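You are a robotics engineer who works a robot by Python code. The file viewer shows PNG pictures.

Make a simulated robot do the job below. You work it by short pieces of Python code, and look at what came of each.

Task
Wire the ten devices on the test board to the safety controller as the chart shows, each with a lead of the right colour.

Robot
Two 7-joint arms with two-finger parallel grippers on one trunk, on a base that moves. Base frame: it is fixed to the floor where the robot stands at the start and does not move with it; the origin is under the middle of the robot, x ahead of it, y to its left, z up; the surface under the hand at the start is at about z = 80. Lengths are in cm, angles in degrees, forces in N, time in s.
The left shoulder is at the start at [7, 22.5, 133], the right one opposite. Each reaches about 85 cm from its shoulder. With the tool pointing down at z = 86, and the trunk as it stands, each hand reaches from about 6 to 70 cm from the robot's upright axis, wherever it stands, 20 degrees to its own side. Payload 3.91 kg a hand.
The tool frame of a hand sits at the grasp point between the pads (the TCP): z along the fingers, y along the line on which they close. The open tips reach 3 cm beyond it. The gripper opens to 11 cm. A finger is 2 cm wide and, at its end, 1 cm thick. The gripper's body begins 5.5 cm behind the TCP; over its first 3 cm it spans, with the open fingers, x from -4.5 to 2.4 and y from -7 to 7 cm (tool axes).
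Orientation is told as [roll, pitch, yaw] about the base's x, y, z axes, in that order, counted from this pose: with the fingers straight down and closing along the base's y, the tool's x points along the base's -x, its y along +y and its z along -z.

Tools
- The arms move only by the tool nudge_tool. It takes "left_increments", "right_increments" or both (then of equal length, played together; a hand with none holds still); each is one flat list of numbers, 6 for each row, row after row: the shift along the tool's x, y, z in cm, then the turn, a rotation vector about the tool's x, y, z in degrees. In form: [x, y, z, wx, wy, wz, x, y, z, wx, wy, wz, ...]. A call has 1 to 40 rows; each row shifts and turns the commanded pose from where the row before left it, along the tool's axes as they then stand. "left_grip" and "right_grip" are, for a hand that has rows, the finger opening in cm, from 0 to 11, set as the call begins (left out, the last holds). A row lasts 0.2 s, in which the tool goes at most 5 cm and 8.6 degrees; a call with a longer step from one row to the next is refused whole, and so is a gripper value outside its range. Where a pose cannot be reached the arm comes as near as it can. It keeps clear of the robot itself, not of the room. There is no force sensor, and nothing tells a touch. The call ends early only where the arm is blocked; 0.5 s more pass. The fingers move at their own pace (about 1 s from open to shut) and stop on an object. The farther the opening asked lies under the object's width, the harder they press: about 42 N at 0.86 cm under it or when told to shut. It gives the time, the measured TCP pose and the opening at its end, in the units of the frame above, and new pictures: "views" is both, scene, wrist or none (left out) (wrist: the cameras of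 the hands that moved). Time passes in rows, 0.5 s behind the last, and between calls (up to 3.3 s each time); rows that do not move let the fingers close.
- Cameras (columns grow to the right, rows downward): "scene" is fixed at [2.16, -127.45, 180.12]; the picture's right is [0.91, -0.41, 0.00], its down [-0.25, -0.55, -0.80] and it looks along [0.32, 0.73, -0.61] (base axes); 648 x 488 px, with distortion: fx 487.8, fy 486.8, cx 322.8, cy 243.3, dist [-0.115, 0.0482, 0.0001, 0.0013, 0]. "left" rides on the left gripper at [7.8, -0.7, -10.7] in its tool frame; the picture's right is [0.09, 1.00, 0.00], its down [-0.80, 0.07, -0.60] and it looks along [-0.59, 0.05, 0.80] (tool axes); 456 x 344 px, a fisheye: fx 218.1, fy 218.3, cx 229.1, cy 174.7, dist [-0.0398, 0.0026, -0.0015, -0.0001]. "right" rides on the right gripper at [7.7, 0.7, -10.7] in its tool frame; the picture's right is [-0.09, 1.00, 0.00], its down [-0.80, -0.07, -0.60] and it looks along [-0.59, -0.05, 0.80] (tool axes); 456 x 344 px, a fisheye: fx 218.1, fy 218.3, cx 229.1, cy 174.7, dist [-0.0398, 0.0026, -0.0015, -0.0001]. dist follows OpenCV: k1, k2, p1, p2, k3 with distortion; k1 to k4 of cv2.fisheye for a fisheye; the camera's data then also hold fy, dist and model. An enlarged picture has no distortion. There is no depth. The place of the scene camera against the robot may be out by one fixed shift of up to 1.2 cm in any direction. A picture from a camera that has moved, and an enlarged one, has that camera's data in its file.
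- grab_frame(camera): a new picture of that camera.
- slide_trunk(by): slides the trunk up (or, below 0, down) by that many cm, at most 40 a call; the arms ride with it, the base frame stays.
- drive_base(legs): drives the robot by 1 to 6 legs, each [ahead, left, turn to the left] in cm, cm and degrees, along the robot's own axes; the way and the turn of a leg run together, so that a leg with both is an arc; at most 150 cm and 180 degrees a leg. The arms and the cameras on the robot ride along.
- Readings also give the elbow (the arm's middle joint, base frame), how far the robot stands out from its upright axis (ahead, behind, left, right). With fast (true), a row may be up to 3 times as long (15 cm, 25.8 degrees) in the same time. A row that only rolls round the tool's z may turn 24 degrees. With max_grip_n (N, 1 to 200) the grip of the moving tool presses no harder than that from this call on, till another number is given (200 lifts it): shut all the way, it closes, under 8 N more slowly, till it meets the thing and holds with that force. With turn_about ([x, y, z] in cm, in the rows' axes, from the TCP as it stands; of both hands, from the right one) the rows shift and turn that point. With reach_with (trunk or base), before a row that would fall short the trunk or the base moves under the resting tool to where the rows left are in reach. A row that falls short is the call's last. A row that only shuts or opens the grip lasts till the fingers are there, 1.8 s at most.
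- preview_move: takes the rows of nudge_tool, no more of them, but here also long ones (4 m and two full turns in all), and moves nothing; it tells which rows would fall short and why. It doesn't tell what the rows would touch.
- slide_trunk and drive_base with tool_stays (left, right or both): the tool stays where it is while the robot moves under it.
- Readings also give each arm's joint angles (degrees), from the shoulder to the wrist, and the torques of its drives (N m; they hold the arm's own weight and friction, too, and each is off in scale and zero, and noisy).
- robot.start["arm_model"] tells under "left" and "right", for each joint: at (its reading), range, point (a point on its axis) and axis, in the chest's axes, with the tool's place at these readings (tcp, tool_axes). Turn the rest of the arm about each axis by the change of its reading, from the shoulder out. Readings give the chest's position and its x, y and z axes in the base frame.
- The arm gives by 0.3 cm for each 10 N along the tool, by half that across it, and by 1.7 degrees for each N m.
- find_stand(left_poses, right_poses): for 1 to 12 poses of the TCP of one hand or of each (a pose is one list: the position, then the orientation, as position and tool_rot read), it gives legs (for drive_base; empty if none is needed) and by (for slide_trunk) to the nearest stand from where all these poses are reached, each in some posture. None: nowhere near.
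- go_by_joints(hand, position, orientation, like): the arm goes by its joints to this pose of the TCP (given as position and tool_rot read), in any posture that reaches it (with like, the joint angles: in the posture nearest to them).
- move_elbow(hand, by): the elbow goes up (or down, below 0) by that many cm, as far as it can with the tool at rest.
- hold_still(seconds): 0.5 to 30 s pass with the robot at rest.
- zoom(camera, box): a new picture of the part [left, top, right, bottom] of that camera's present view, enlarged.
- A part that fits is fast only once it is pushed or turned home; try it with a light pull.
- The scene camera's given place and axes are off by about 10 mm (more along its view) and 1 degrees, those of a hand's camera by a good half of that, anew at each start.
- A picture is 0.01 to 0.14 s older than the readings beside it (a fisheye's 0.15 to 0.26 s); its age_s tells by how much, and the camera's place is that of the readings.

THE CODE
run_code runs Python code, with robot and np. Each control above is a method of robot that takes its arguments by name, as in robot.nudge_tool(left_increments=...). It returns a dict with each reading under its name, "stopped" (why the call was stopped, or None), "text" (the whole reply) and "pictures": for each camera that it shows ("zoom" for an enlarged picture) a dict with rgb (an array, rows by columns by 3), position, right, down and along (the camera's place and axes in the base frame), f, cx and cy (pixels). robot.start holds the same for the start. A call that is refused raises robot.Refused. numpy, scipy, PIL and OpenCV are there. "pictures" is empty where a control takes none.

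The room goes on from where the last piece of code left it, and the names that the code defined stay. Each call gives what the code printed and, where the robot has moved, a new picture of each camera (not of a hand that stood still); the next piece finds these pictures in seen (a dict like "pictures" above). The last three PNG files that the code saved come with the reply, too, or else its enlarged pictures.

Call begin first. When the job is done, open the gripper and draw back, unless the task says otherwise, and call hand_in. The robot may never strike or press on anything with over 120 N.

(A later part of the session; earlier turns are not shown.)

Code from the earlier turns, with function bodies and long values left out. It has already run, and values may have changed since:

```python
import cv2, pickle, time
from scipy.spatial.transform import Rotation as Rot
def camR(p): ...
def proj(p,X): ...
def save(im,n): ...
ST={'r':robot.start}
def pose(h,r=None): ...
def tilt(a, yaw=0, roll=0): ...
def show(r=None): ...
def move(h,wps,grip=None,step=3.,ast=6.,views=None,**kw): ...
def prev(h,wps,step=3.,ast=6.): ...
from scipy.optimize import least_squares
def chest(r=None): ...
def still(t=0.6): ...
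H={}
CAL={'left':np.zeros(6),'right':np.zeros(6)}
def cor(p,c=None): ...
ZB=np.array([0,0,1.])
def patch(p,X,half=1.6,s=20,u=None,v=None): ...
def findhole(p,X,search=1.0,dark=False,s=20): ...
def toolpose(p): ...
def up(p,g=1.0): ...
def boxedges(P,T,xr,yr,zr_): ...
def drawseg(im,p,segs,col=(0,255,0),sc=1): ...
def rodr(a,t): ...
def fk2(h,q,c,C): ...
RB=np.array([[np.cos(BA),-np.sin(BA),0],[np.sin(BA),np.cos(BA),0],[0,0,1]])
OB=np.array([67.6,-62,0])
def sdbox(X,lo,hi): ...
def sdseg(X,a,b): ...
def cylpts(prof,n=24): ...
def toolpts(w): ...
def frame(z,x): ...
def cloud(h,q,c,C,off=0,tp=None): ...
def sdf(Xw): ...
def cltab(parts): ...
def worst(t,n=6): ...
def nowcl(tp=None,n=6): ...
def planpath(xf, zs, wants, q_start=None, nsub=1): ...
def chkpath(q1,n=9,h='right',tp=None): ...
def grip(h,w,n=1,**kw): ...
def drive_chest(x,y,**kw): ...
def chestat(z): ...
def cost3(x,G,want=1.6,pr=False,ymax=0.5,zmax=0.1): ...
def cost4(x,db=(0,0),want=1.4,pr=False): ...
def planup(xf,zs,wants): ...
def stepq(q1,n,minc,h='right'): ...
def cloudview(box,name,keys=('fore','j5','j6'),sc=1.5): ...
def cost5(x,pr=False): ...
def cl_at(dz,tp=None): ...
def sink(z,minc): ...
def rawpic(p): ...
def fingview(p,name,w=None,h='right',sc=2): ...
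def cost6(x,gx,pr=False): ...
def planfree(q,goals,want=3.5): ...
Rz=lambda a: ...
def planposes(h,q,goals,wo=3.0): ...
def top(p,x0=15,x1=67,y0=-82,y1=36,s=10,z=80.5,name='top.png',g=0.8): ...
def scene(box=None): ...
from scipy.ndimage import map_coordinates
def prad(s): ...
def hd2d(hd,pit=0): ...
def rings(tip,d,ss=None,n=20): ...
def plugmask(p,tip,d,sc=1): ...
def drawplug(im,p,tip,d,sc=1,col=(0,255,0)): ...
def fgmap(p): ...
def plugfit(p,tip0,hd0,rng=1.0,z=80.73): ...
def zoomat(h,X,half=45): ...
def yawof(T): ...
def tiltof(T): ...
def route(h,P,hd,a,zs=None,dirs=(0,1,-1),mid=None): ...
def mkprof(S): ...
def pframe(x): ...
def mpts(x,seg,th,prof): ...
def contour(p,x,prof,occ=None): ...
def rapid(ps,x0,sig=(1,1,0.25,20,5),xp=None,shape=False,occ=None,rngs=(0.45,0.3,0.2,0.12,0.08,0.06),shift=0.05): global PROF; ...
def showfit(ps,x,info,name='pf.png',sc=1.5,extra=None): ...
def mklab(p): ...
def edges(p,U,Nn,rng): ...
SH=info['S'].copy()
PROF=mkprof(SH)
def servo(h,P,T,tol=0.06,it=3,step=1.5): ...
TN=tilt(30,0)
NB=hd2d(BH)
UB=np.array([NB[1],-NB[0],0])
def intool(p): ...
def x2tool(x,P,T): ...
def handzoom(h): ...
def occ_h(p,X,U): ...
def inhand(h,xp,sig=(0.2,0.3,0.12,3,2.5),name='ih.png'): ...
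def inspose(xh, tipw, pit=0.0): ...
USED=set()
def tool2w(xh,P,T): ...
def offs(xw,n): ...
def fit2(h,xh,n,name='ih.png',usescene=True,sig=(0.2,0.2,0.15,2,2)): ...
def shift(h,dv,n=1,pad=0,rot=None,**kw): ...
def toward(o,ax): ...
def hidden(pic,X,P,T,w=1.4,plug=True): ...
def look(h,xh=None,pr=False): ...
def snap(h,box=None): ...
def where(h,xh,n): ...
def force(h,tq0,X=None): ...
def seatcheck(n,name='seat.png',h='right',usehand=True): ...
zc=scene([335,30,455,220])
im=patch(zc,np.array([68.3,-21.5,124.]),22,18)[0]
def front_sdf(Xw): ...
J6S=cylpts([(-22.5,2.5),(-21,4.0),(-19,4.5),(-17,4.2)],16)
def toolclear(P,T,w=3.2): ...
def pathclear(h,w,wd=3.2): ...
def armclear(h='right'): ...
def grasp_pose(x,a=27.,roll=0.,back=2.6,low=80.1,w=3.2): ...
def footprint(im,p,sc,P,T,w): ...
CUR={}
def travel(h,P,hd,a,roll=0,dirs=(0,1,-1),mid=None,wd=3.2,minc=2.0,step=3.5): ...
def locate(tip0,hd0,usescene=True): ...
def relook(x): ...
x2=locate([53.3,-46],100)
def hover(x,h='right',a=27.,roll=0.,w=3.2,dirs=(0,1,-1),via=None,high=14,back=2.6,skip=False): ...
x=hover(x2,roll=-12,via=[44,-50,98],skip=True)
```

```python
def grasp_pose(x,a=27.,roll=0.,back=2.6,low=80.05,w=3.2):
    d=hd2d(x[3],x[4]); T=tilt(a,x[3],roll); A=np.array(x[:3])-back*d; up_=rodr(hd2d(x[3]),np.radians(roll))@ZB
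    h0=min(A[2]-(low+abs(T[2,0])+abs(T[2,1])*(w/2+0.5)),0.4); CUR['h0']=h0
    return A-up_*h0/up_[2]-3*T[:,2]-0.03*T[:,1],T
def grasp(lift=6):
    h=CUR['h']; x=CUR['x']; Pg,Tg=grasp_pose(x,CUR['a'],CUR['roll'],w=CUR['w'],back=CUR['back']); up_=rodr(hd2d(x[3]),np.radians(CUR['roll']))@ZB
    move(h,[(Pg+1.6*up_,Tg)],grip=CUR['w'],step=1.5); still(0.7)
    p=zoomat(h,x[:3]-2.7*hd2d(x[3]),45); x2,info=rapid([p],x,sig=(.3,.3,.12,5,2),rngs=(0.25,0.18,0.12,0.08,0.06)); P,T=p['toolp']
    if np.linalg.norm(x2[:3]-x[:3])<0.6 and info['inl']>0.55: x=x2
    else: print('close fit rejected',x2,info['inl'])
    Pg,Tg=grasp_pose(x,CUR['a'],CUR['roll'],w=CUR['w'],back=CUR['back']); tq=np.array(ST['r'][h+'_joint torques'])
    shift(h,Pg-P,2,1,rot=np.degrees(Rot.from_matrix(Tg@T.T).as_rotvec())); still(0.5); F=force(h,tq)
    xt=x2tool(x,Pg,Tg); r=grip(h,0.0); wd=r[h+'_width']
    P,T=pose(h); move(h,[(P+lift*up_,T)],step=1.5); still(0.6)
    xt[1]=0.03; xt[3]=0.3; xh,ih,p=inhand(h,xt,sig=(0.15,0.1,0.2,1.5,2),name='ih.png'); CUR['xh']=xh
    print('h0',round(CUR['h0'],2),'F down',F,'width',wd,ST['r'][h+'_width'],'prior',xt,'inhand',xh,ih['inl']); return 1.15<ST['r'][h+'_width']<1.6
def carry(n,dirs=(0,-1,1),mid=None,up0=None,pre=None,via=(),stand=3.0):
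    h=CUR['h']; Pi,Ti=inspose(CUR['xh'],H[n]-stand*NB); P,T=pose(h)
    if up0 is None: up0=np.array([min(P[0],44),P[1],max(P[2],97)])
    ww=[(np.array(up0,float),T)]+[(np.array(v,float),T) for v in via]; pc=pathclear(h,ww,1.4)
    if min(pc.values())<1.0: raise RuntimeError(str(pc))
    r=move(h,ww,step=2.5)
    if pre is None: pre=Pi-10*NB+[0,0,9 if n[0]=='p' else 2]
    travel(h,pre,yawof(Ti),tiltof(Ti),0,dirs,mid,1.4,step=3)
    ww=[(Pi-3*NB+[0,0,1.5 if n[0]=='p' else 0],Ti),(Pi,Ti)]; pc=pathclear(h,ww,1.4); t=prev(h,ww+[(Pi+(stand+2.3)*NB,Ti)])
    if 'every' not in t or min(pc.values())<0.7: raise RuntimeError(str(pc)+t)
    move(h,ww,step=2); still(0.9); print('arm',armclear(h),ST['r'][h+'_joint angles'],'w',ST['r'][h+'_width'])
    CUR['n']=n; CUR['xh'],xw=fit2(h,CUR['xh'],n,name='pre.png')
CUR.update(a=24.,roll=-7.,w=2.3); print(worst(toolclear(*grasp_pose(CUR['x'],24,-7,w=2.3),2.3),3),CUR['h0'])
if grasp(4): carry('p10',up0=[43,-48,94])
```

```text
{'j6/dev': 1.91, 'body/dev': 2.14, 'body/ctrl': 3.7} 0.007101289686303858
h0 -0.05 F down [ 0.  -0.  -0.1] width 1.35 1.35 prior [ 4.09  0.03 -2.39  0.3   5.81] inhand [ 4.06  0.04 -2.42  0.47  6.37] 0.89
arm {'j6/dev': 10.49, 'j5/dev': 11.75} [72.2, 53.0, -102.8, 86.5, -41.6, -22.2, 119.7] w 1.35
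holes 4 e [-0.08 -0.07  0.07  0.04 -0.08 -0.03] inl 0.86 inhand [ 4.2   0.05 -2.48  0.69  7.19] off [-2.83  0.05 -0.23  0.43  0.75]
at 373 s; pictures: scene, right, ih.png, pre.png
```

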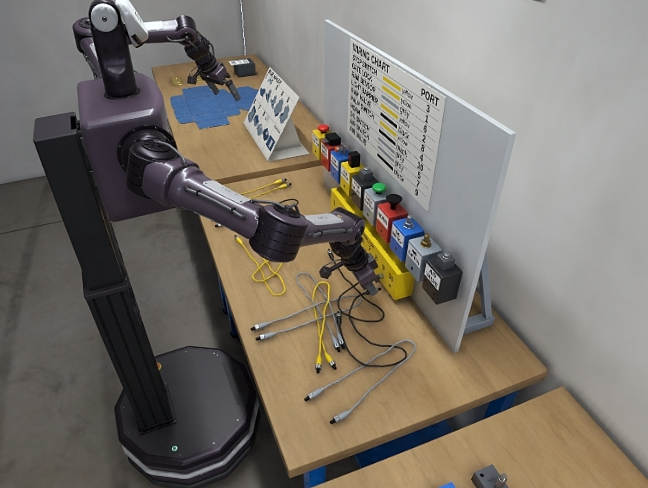

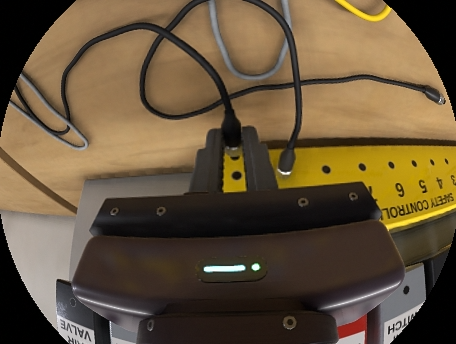

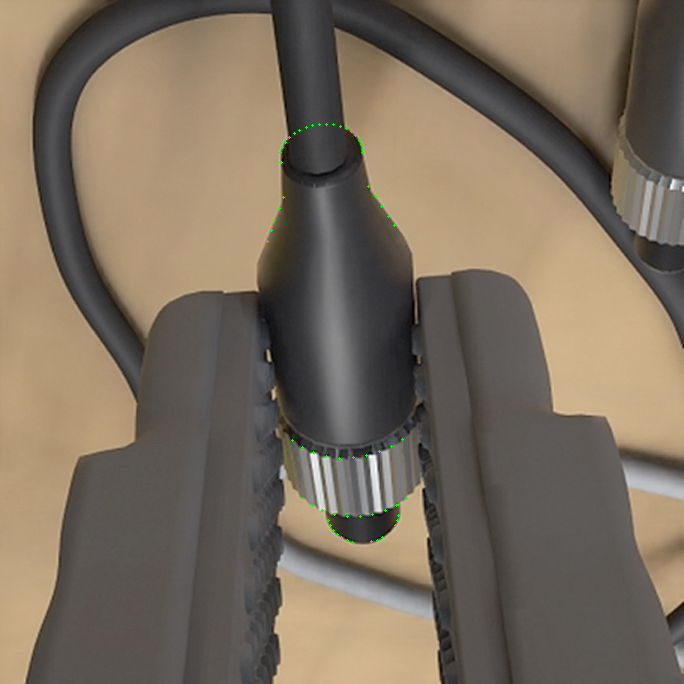

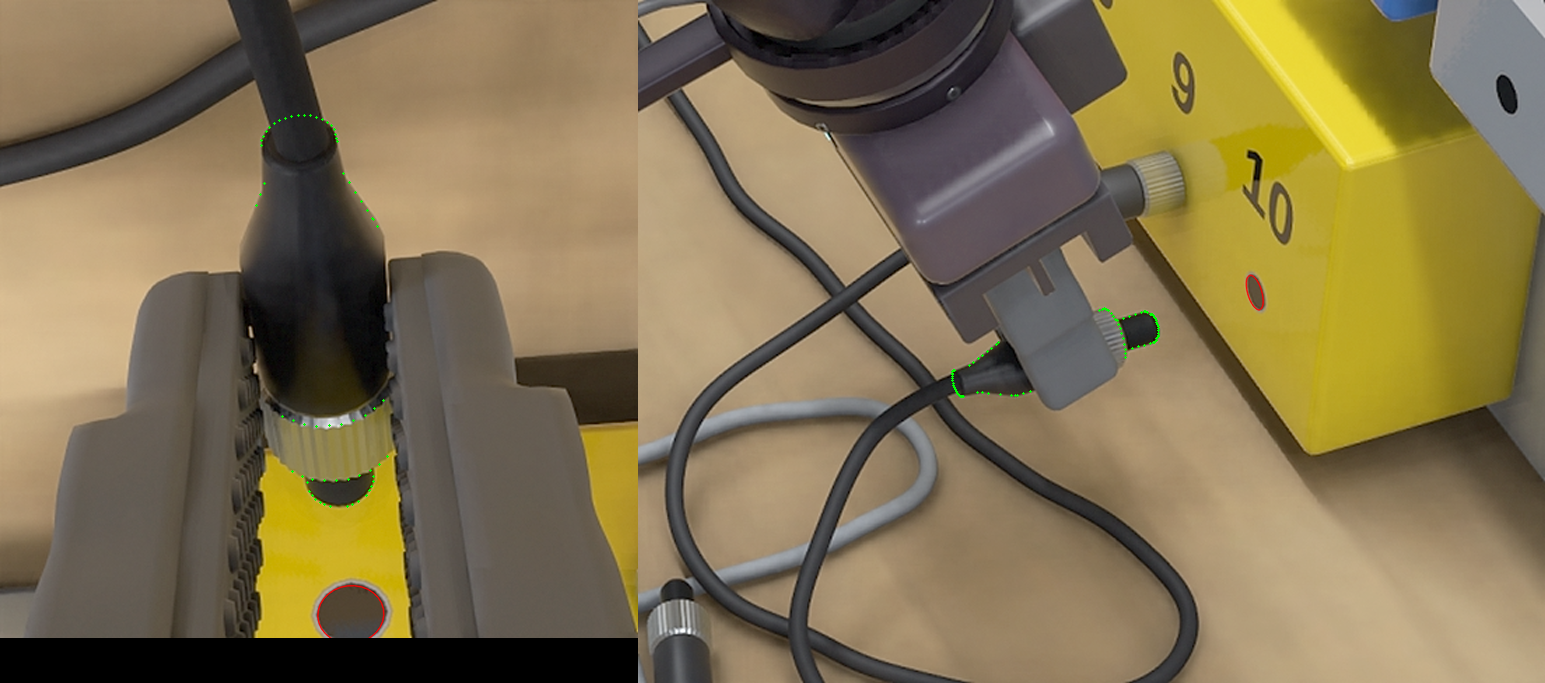

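```python
def insert(release=True,wopen=2.6,retreat=(-6,0,8),tol=0.04):
    h=CUR['h']; n=CUR['n']; xh=CUR['xh']; o,k,e=where(h,xh,n)
    rot=-o[3]*ZB+o[4]*(-UB); P,T=pose(h); tipv=T@TN.T@xh[:3]; comp=-np.cross(np.radians(rot),tipv)
    shift(h,toward(o,-0.6)+comp,3,rot=rot)
    for i in range(6):
        o,k,e=where(h,xh,n); print('align',o,k,e[:3])
        if max(abs(o[1]),abs(o[2]))<tol: break
        shift(h,toward(o,o[0] if -0.8<o[0]<-0.35 else -0.55)*(1 if i<3 else 0.7))
    if max(abs(o[1]),abs(o[2]))>0.08: print('NOT ALIGNED'); return False
    tq0=np.array(ST['r'][h+'_joint torques']); CUR['tq0']=tq0
    shift(h,(0.4-o[0])*NB,3); o,k,e=where(h,xh,n); F=force(h,tq0); print('enter',o,k,F)
    if o[0]<0.12:
        print('NOT ENTERED'); shift(h,-1.0*NB,2); return False
    for dx in(0.7,0.5,0.3,0.25,0.2,0.2):
        shift(h,dx*NB,2); o,k,e=where(h,xh,n); F=force(h,tq0); print('push',o,k,F)
        if F[0]>21 and o[0]>1.0 or F[0]>32: break
    d=o[0]; shift(h,-0.031*max(F[0]-3,0)*NB,2); o,k,e=where(h,xh,n); F=force(h,tq0); print('relax',o,k,F)
    if d<1.0: print('NOT HOME'); return False
    if release: letgo(wopen,retreat)
    return True
def letgo(wopen=2.6,retreat=(-6,0,8)):
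    h=CUR['h']; n=CUR['n']; grip(h,wopen); P,T=pose(h)
    move(h,[(P-2.5*T[:,2],T),(P-2.5*T[:,2]+np.array(retreat),T)],step=1.5); still(0.8); USED.add(n); seatcheck(n,h=h)
insert(); top(scene([190,170,480,430]))
```

```text
align [-0.64 -0.15  0.03 -0.04  0.21] 2 [-0.01  0.1   0.01]
align [-0.61 -0.01 -0.06 -0.11  0.27] 2 [-0.05 -0.07  0.02]
align [-0.58  0.01  0.15 -0.11  0.31] 2 [-0.02  0.    0.02]
align [-0.62  0.04 -0.08 -0.09  0.26] 2 [ 0.03  0.01 -0.01]
align [-0.61  0.01 -0.1  -0.1   0.31] 2 [ 0.01  0.12 -0.  ]
align [-0.66  0.02  0.05 -0.15  0.24] 2 [-0.11 -0.08  0.03]
enter [ 0.35  0.02 -0.04  0.14 -0.  ] 2 [ 2.6 -2.1  0.6]
push [ 0.65 -0.03  0.01 -0.04 -0.5 ] 2 [12.1 -1.7 -4.2]
push [ 1.18  0.01 -0.05  0.06 -0.68] 2 [13.1 -2.1 -3.7]
push [ 1.13 -0.02 -0.07  0.03 -0.89] 2 [21.3 -1.7 -8. ]
relax [ 1.1  -0.05 -0.05 -0.04 -0.38] 2 [ 6.8 -1.5 -1.2]
p10 seat [ 1.15  0.02  0.01 -0.41  1.1 ] 0.8
at 394 s; pictures: scene, right, seat.png, top.png
```

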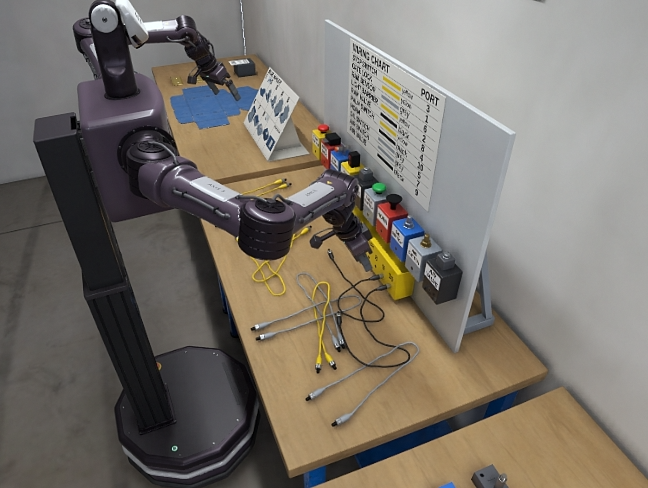

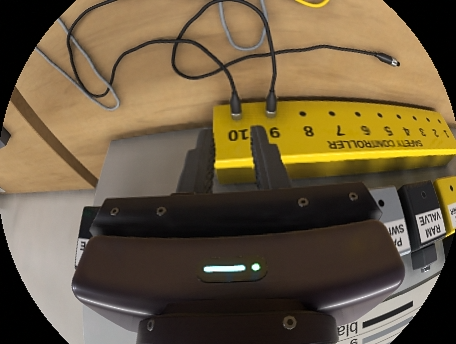

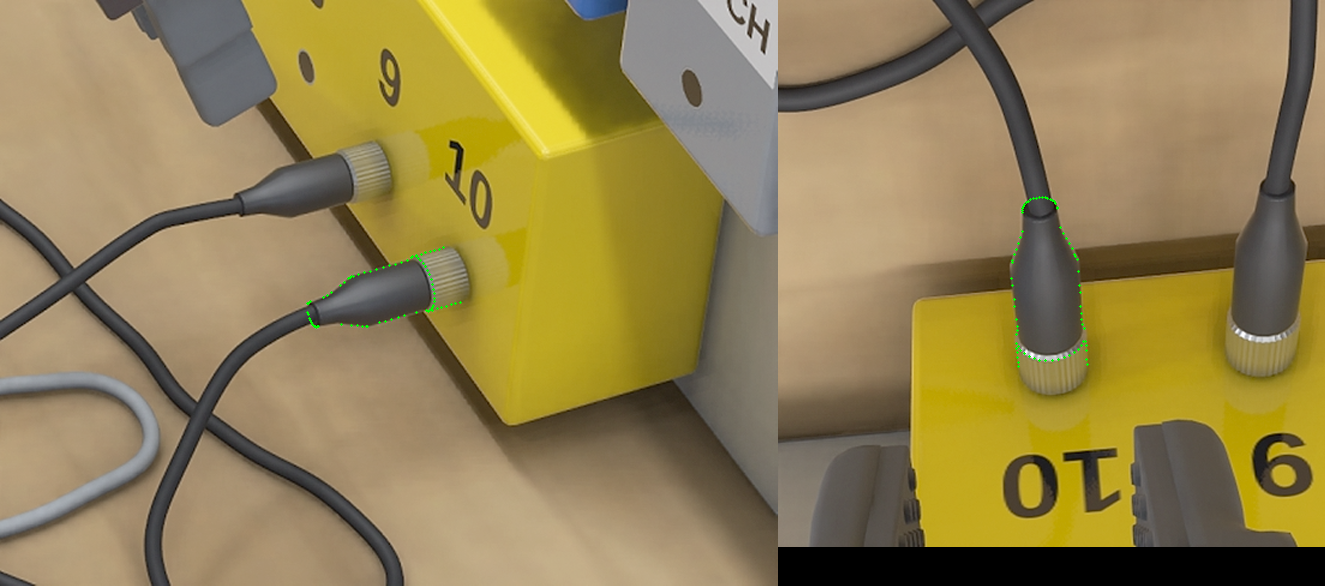

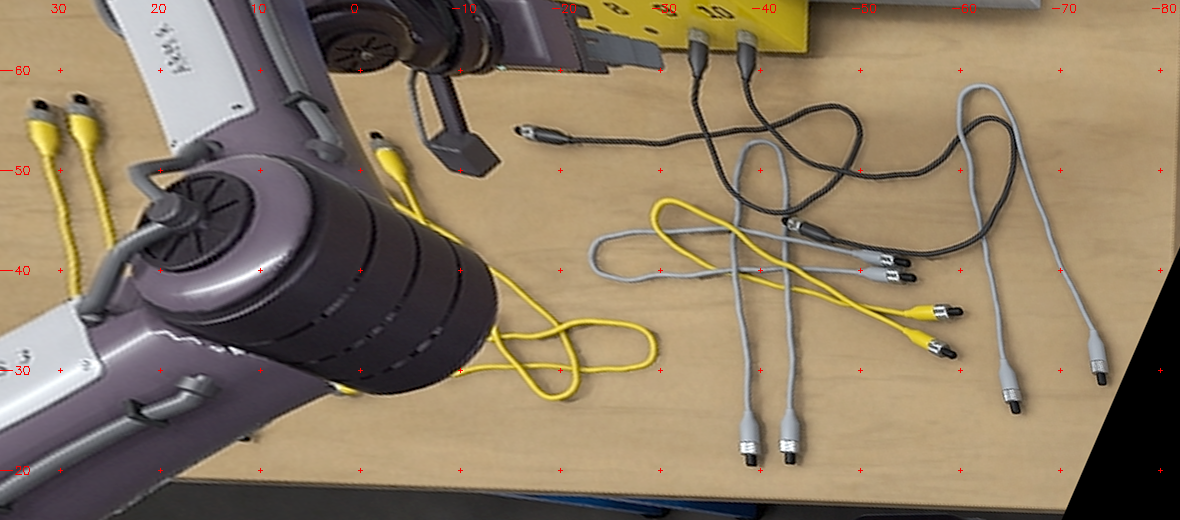

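```python
def rimfit(pic,n,P,T,w,xh):
    X0=H[n].copy(); mn=cv2.GaussianBlur(pic['rgb'].astype(np.float32).min(2),(0,0),0.8); th=np.radians(np.arange(0,360,6)); dirs=np.outer(np.cos(th),UB)+np.outer(np.sin(th),ZB)
    c=(pic['position']-P)@T; d=hd2d(xh[3],xh[4]) if xh is not None else None; X=X0.copy()
    for rng in(0.22,0.12,0.07):
        Y=(X+0.48*dirs-P)@T; s=np.linspace(0,0.55,110)[:,None,None]; Q=Y[None]*(1-s)+c*s; ay=np.abs(Q[...,1]-0.03)
        m=(np.abs(Q[...,0])<1.1)&(ay>w/2-0.08)&(ay<w/2+1.7)&(Q[...,2]<3.1)
        if xh is not None:
            Qn=Q@TN.T; ss=(xh[:3]-Qn)@d; rr=np.linalg.norm(Qn-(xh[:3]-ss[...,None]*d),axis=2); m|=(ss>-0.05)&(ss<5.5)&(rr<prad(ss)+0.09)
        vis=~m.any(0)
        if vis.sum()<12: return None
        r=0.48+np.arange(-rng,rng+.001,0.01); U=proj(pic,(X+r[None,:,None]*dirs[vis][:,None,:]).reshape(-1,3)); V=map_coordinates(mn,[U[:,1],U[:,0]],order=1).reshape(vis.sum(),-1)
        G=V[:,2:]-V[:,:-2]; j=G.argmax(1); g=G.max(1); ok=g>0.35*np.median(g)+1; E=(X+r[1:-1][j][:,None]*dirs[vis])[ok]; A=np.c_[(E-X0)@UB,(E-X0)@ZB]
        if ok.sum()<10: return None
        s=least_squares(lambda y:np.r_[(np.hypot(A[:,0]-y[0],A[:,1]-y[1])-RIM)/0.012],[(X-X0)@UB,(X-X0)@ZB],loss='cauchy'); X=X0+s.x[0]*UB+s.x[1]*ZB
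    inl=int((np.abs(s.fun)<1.8).sum()); CUR['rim']=(inl,int(vis.sum()),np.hypot(A[:,0]-s.x[0],A[:,1]-s.x[1]).mean())
    return (X,inl,proj(pic,X)[0]) if inl>=11 and inl>0.55*vis.sum() else None
RIM=0.48
def look(h,xh=None,pr=False,n0=None):
    n0=n0 or CUR.get('n'); raw=snap(h); rz=snap(h,[190,95,274,179] if h=='right' else [182,95,266,179]); p=cor(raw); pz=cor(rz); ob=[]; P,T=toolpose(rz); w=ST['r'][h+'_width']
    for n,X in H.items():
        v=X-p['position']; u=proj(p,X)[0]; mg=0.9*p['f']/np.linalg.norm(v)
        if n in USED or n==n0 or v@NB/np.linalg.norm(v)<0.62 or not(mg<u[0]<456-mg and mg<u[1]<344-mg): continue
        if hidden(p,X,P,T,w,xh): continue
        dk=n in('RAMV','AIRV'); o=findhole(p,X,0.4,dk)
        if o and o[1]>(0.6 if dk else 0.87): ob.append((raw,n,o[2],np.linalg.norm(v),0.025))
    if n0 and n0 not in USED:
        o=rimfit(pz,n0,P,T,w,xh)
        if o: ob.append((rz,n0,o[2],np.linalg.norm(H[n0]-pz['position']),0.008 if o[1]>18 else 0.02))
    def f(e): return np.r_[np.concatenate([(proj(cor(s,CAL[h]+e),H[n])[0]-u)*d/s['f']/sg for s,n,u,d,sg in ob]+[[]]),e[:3]/0.06,e[3:]/0.08]
    e=least_squares(f,np.zeros(6),loss='soft_l1').x if ob else np.zeros(6)
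    z=cor(rz,CAL[h]+e); D=camR(z)@camR(pz).T; z['toolp']=(z['position']+D@(P-pz['position']),D@T); z['native']=raw; CUR['seen']=[o[1] for o in ob]
    return z,e,[o[1] for o in ob]
def where(h,xh,n):
    still(0.7); CUR['rim']=None; z,e,s_=look(h,xh,n0=n); o=offs(tool2w(xh,*z['toolp']),n); return o,'%d%s'%(len(s_),'R' if n in s_ else ''),e
for n in('p8','p7','p6'):
    zz=zoomat('right',H[n],42); o=rimfit(zz,n,*zz['toolp'],2.6,None); o2=findhole(zz,H[n],0.4); print(n,o and o[0]-H[n],CUR.get('rim'),o2 and o2[0]-H[n])
move('right',[([38,-42,108],tilt(5,0))]); still()
def tophand(h='right',name='toph.png',box=[70,0,390,190],**kw):
    p=cor(snap(h,box)); top(p,name=name,**kw)
p=cor(snap('right')); top(p,15,67,-82,0,12,name='toph.png')
save(up(scene([290,255,440,400])),'weave.png')
```

```text
p8 None (29, 60, np.float64(0.4546717322416994)) [0.   0.06 0.01]
p7 None (28, 60, np.float64(0.45522176067199027)) [0.   0.06 0.01]
p6 None (29, 60, np.float64(0.45335890674386115)) [0.   0.06 0.02]
at 396 s; pictures: scene, right, toph.png, weave.png
```

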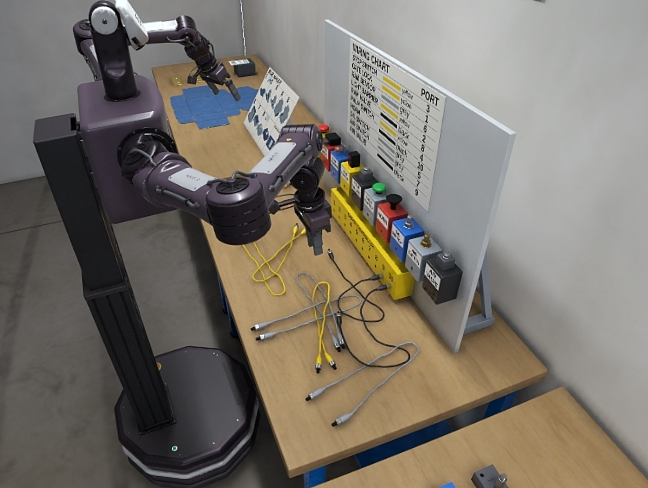

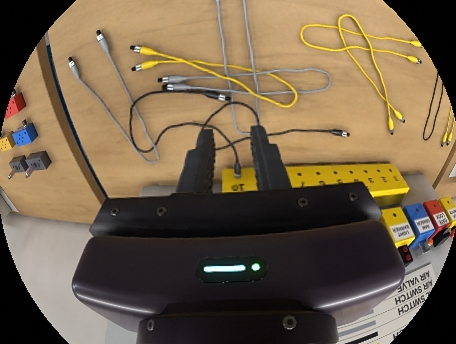

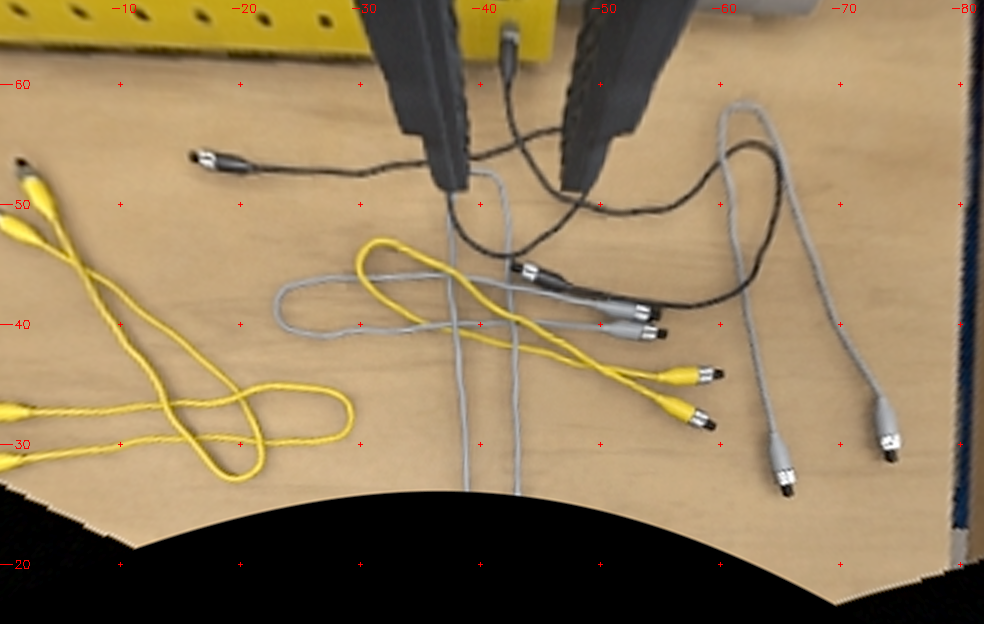

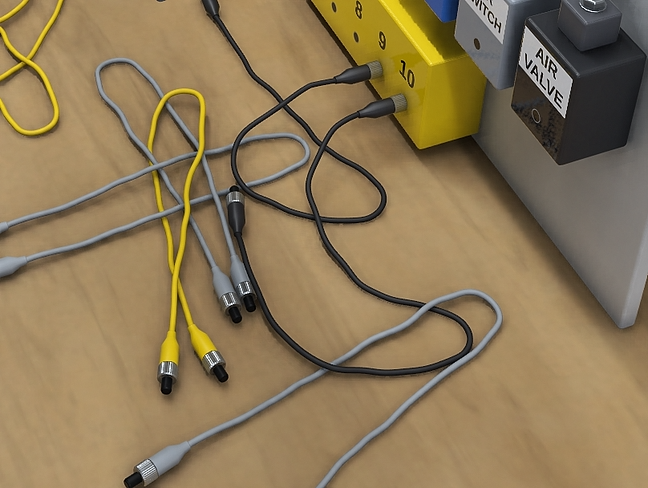

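```python
RIM=0.455
x=locate([54,-15.8],85)
x=hover(x,roll=-4,w=2.8,via=[44,-22,99])
```

```text
scene fit [ 53.93 -16.02  80.64  79.57   4.95] 0.6 0.46
grasp clearance {'body/ctrl': 3.75, 'body/dev': 4.47, 'fing/ctrl': 5.99}
arm {'j6/dev': 7.82, 'j5/dev': 9.19} [84.4, 30.7, -119.9, 81.6, -30.8, 8.3, 64.1]
hover fit [ 53.83 -15.76  80.47  79.75   2.57] 0.69
at 402 s; pictures: scene, right, hover.png
```

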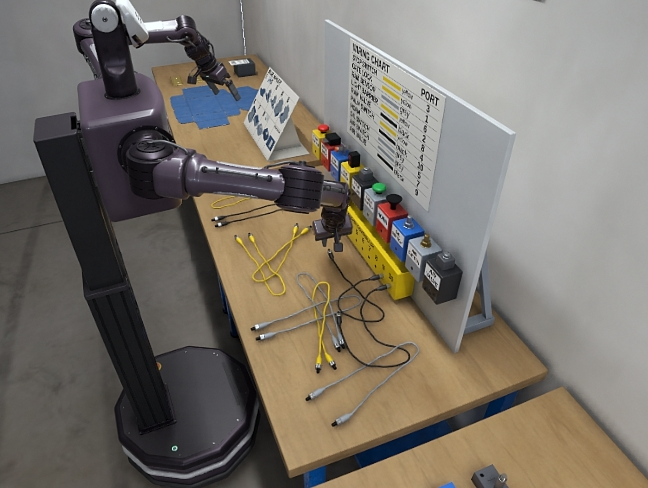

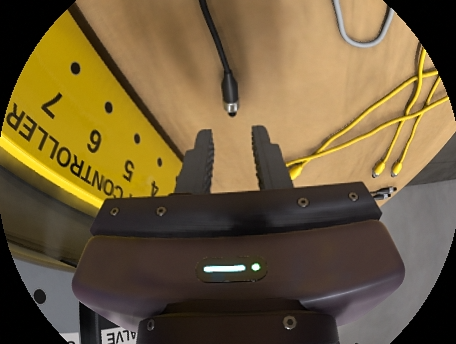

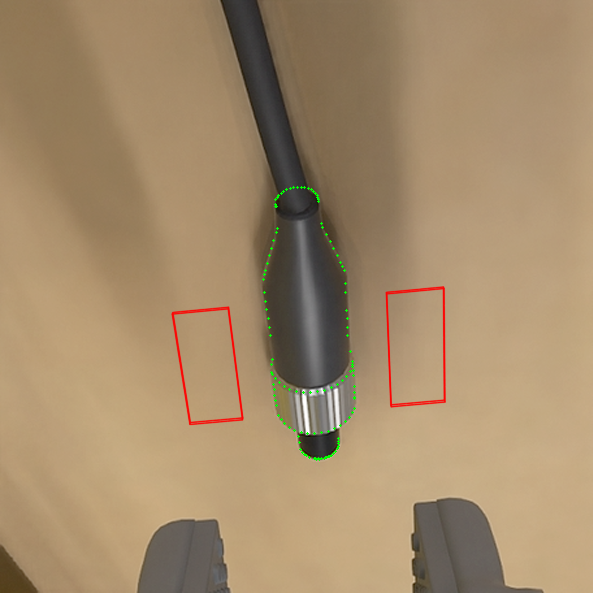

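```python
TZ=79.92
def rapid(ps,x0,sig=(1,1,0.25,20,5),xp=None,shape=False,occ=None,rngs=(0.45,0.3,0.2,0.12,0.08,0.06),shift=0.05,table=None):
    x=np.array(x0,float); xp=x.copy() if xp is None else np.array(xp,float); S=SH.copy(); sh=np.zeros((len(ps),2))
    if table is None: table=(occ is None and 79<x[2]<83)
    for rg_ in rngs:
        ob=[]
        for k,p in enumerate(ps):
            ppc=p['f']/((x[:3]-p['position'])@p['along']); seg,th,U,Nn=contour(p,x,PROF,occ); U=U+sh[k]*ppc
            if len(seg): t,wt=edges(p,U,Nn,max(2.5,rg_*ppc))
            else: t=wt=np.zeros(0)
            ob.append((seg,th,U+t[:,None]*Nn,Nn,wt,ppc))
        def f(y):
            s2=y[5:].reshape(-1,2); out=[]
            for k,(p,(seg,th,E,Nn,wt,ppc)) in enumerate(zip(ps,ob)):
                if len(seg): out.append(wt*((proj(p,mpts(y[:5],seg,th,PROF))+s2[k]*ppc-E)*Nn).sum(1)/ppc/0.03)
            sg=np.array(sig,float).copy()
            if table: sg[2]=max(sg[2],0.5)
            out+=[(y[:5]-xp)/sg*2,(s2/np.array([shift*(3 if p['h']=='scene' else 1) for p in ps])[:,None]).ravel()*2]
            if table:
                g=(y[2]-PROF[:,0]*np.sin(np.radians(y[4]))-PROF[:,1]).min()-TZ; out.append(np.full(9,g/(0.05 if g<0 else 0.2)))
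            return np.concatenate(out)
        s=least_squares(f,np.r_[x,sh.ravel()],loss='soft_l1',max_nfev=15); x=s.x[:5]; sh=s.x[5:].reshape(-1,2)
    n=sum(len(o[0]) for o in ob)
    return x,{'inl':round(float(np.mean((np.abs(s.fun[:n])<1)&(np.concatenate([o[4] for o in ob])>0.3))),2),'n':n,'S':S,'sh':sh,'ob':ob}
CUR.update(roll=0.,a=28.); x=relook(CUR['x']); x=relook(x)
ok=grasp(6)
```

```text
hover fit [ 53.76 -16.02  80.68  79.45  -0.04] 0.87
hover fit [ 53.76 -16.02  80.68  79.45  -0.08] 0.86
h0 0.18 F down [-0.7 -0.7  1.1] width 1.32 1.32 prior [ 4.09  0.03 -2.33  0.3   1.81] inhand [ 4.04 -0.   -2.4  -0.11  1.9 ] 0.88
at 408 s; pictures: scene, right, hover.png, ih.png
```

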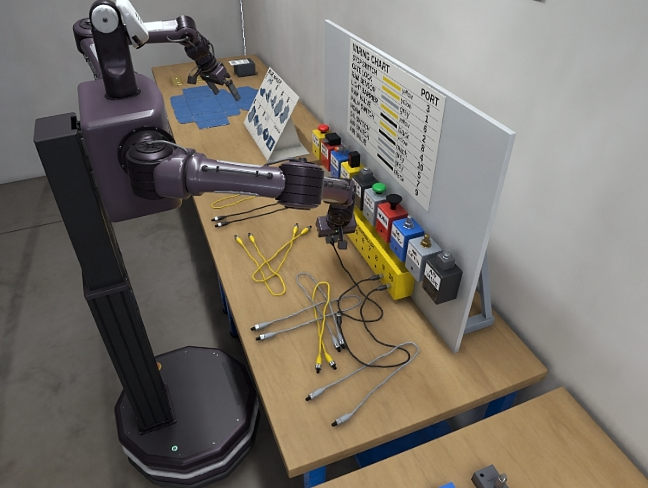

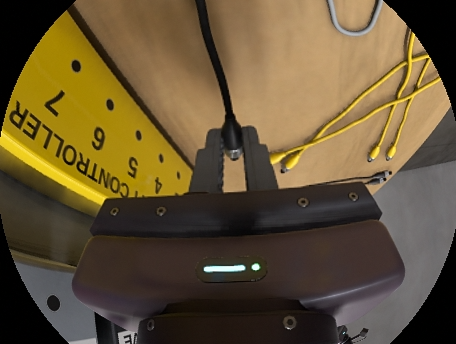

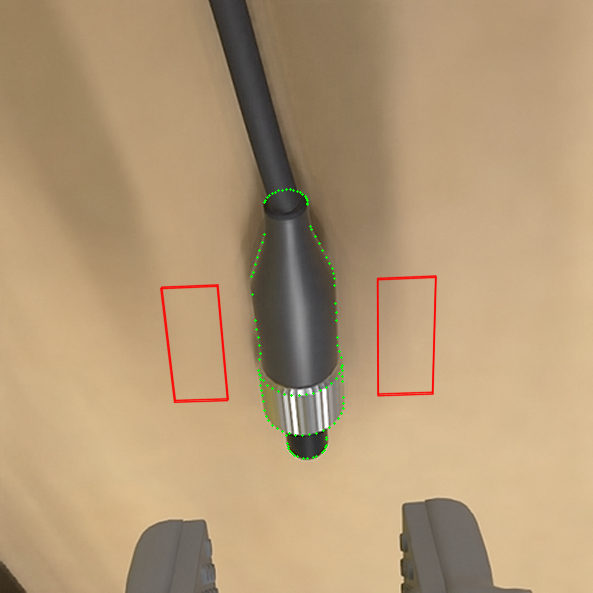

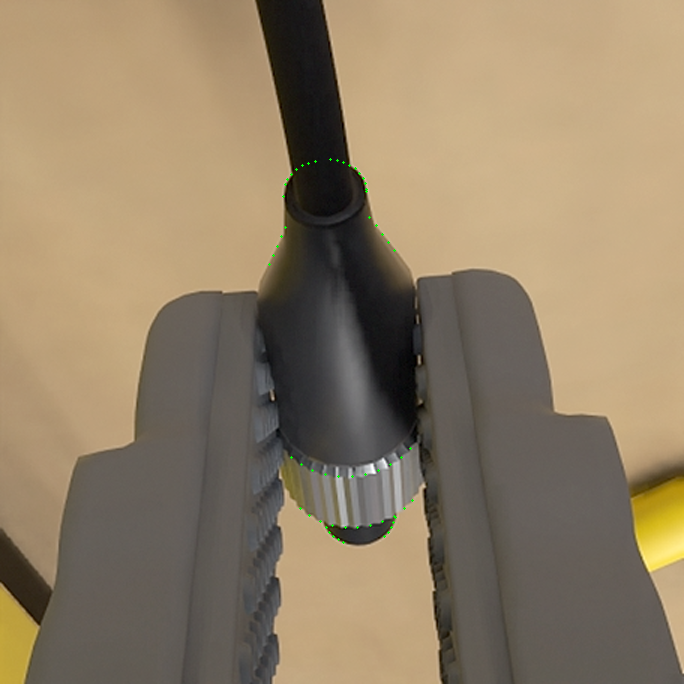

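```python
P,T=pose('right'); move('right',[([47,-27,95],T)],step=2)
travel('right',[44,-42,102],0,28,wd=1.4,step=2); still()
save(up(scene([280,200,470,400])),'weave.png'); show()
```

```text
left [38.18, 41.85, 117.04] [-2.6, -27.0, 26.9] w 10.99 q [37.1, 116.4, -36.5, 111.9, -61.2, 6.8, 128.1] el [-1.99, 37.15, 141.7]
right [43.87, -41.87, 102.04] [0.4, -28.2, -0.3] w 1.32 q [105.2, 77.1, -118.4, 125.7, -56.2, -25.2, 132.4] el [13.64, -64.21, 132.43]
t 413.4 base [-2.33, -12.63, 0.6] chest [-2.12, -12.93, 131.17] stopped None
at 413 s; pictures: scene, right, weave.png
```

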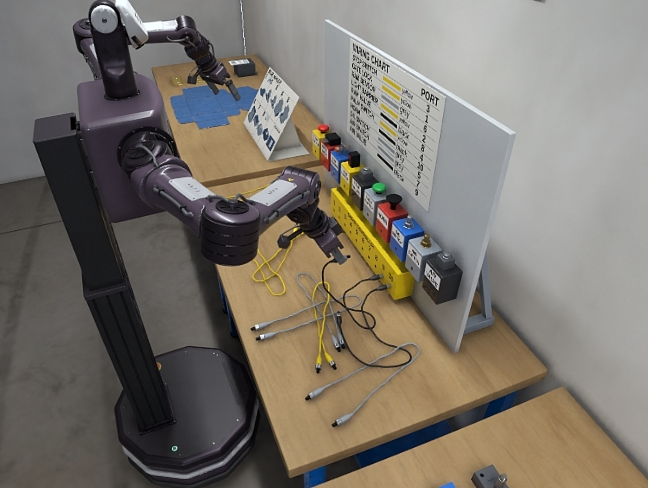

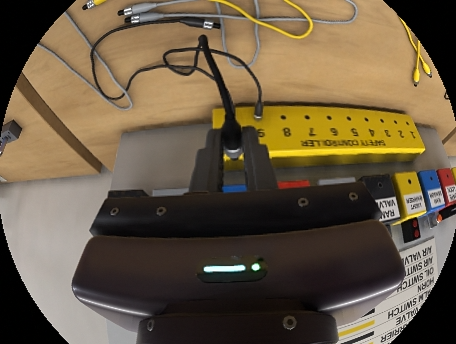

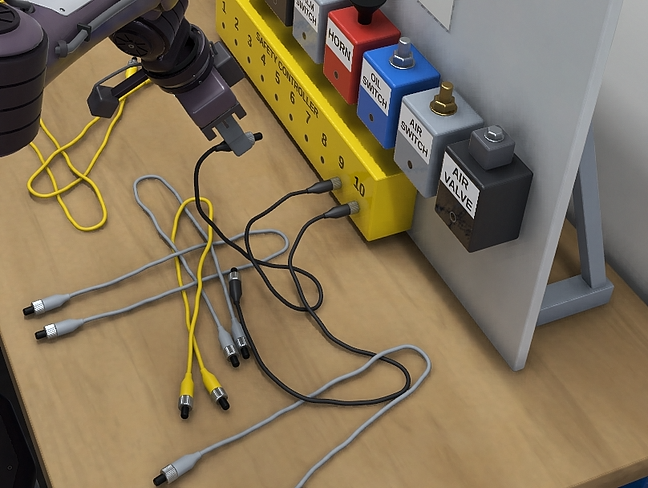

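```python
carry('AIRV',up0=[45,-46,101.5]); print(CUR['seen'],CUR.get('rim'))
```

```text
arm {'j6/dev': 13.49, 'j6/board': 18.15} [97.5, 78.0, -112.3, 89.9, -47.6, -5.2, 103.6] w 1.32
holes 3 e [ 0.03  0.    0.06 -0.    0.   -0.02] inl 0.89 inhand [ 4.2   0.01 -2.48  0.13  2.41] off [-2.93  0.01 -0.15  0.25  0.57]
['OIL', 'AIRS', 'AIRV'] (51, 60, np.float64(0.468337999424607))
at 418 s; pictures: scene, right, pre.png
```

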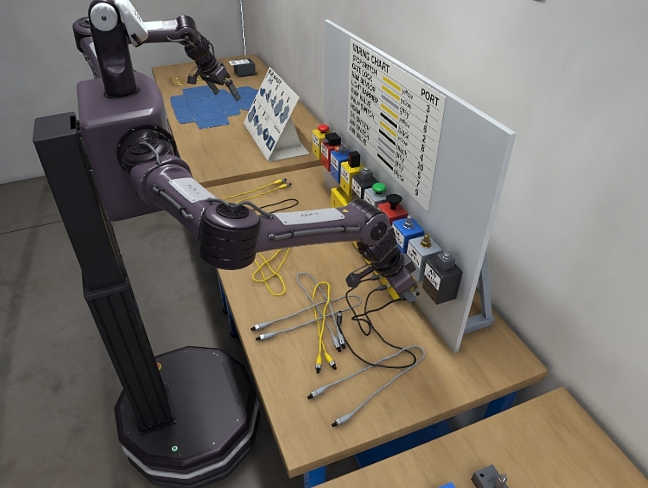

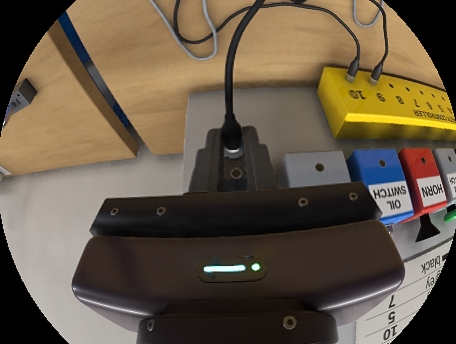

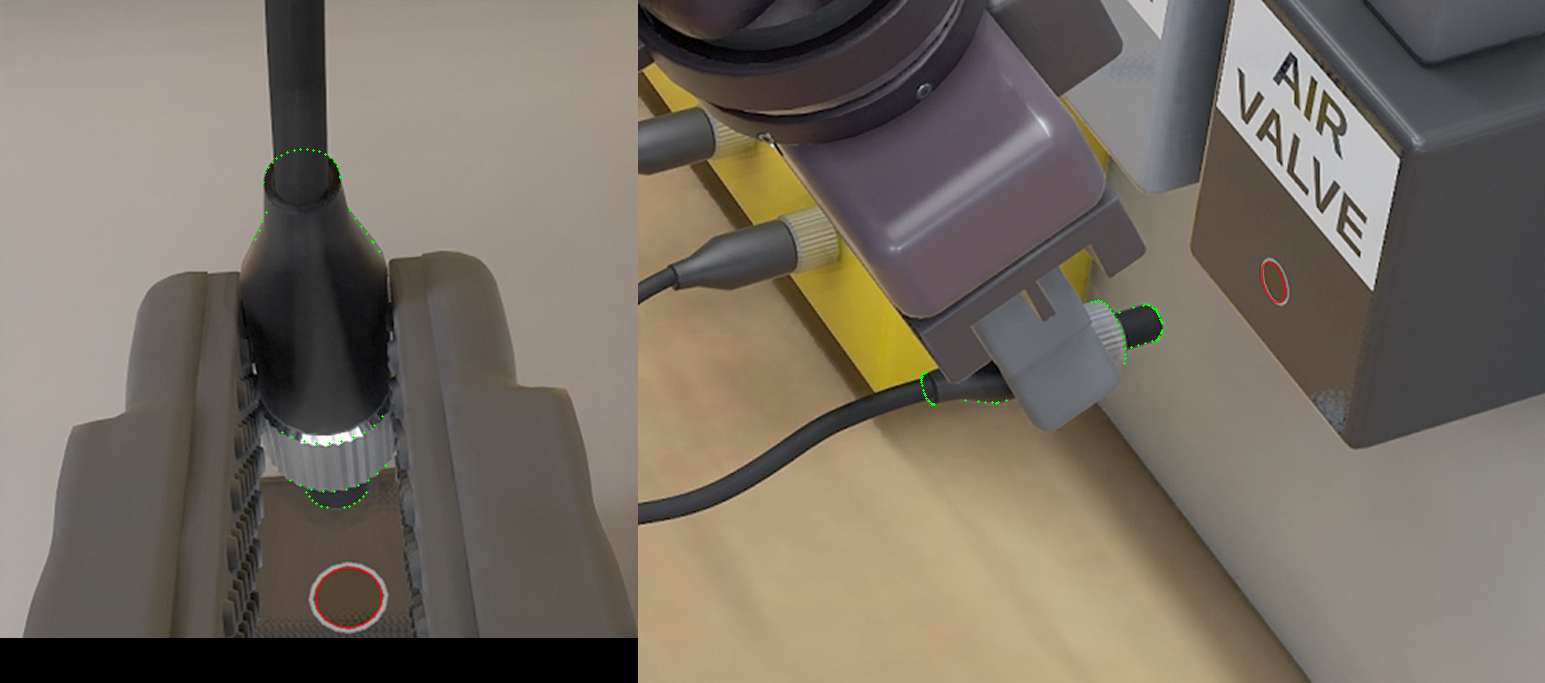

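```python
insert(retreat=(-8,0,5)); top(scene([190,170,480,430]))
```

```text
align [-0.55  0.06  0.08 -0.06  0.07] 3R [ 0.02 -0.08  0.03]
align [-0.5  -0.02  0.   -0.17  0.14] 3R [-0.09 -0.09  0.02]
enter [ 0.19 -0.05  0.02 -0.06  0.06] 2 [ 2.9 -2.2  0.6]
push [ 0.59 -0.03 -0.01  0.03 -0.42] 2 [ 9.7 -3.8 -1.3]
push [ 1.18  0.01 -0.07 -0.09 -0.39] 1 [11.  -4.1 -1.4]
push [ 1.21  0.01 -0.04 -0.04 -0.59] 1 [17.8 -2.8 -3.8]
push [ 1.21  0.01 -0.05 -0.   -0.7 ] 1 [23.4 -4.  -6.7]
relax [ 1.14 -0.02 -0.01 -0.11 -0.34] 1 [ 8.5 -3.2 -0.4]
AIRV seat [ 1.13  0.06  0.01  0.03 -0.37] 0.75
at 435 s; pictures: scene, right, seat.png, top.png
```

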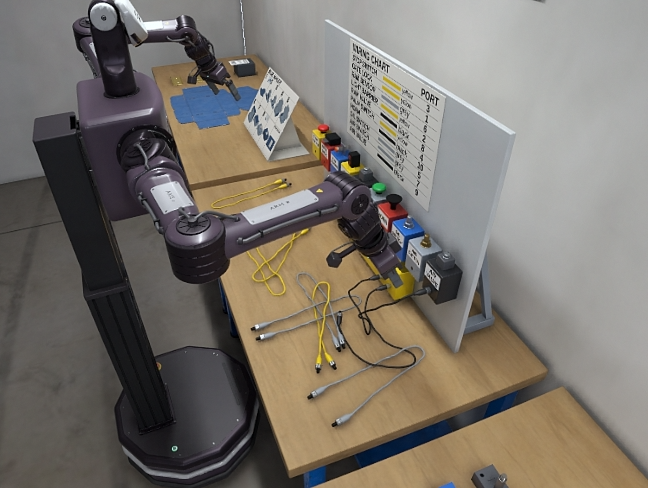

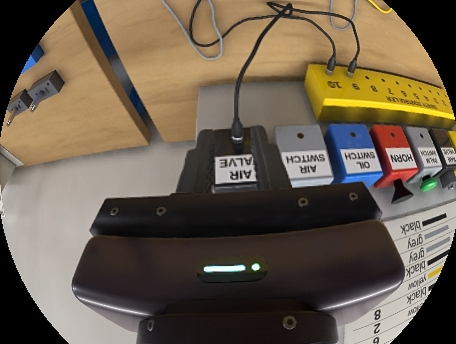

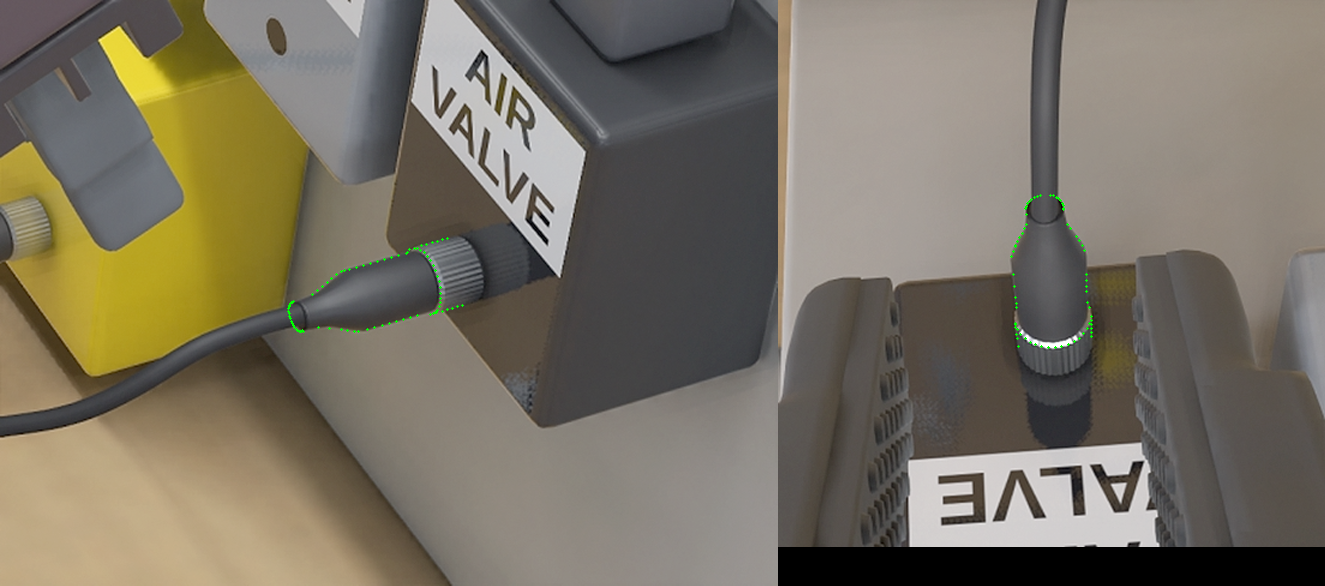

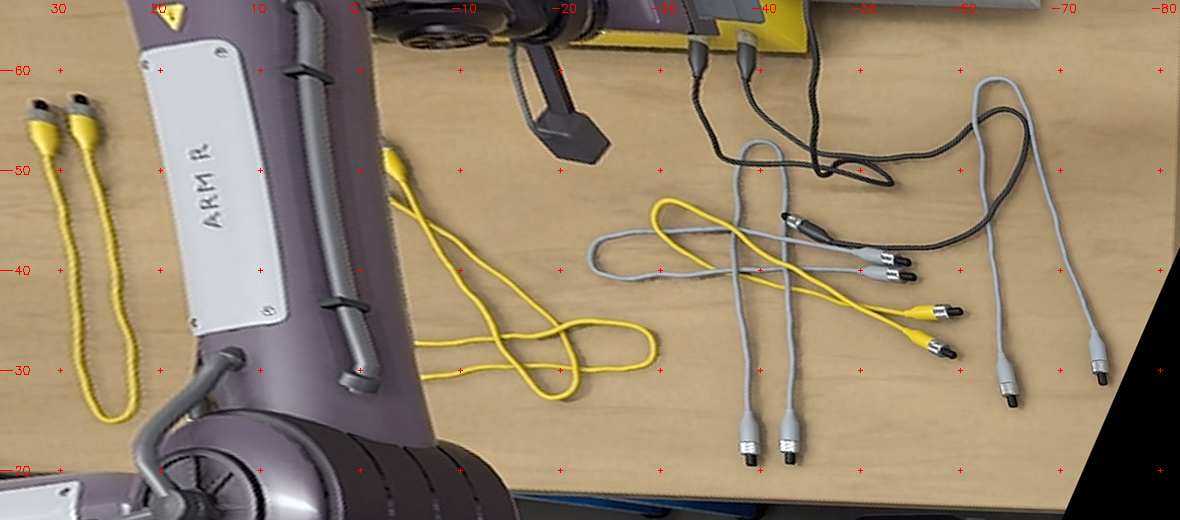

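```python
P,T=pose('right'); move('right',[([40,-55,107],tilt(10,0))])
drive_chest(-8,-10); drive_chest(-8,14); show()
move('right',[([36,-8,106],tilt(5,0))]); still()
top(cor(snap('right')),15,67,-35,38,12,name='toph.png'); save(up(scene([200,170,330,300])),'weave.png')
```

```text
left [32.54, 68.28, 116.95] [-2.6, -26.7, 26.8] w 10.99 q [37.4, 116.2, -37.5, 112.0, -60.6, 6.3, 128.0] el [-7.67, 63.33, 142.4]
right [34.15, -28.35, 107.16] [0.0, -10.1, 0.0] w 2.62 q [106.8, 87.8, -104.0, 111.8, -83.0, -2.5, 114.4] el [2.56, -38.7, 132.27]
t 440.0 base [-8.33, 13.49, 0.6] chest [-7.89, 13.72, 131.61] stopped None
at 443 s; pictures: scene, right, left, toph.png, weave.png
```

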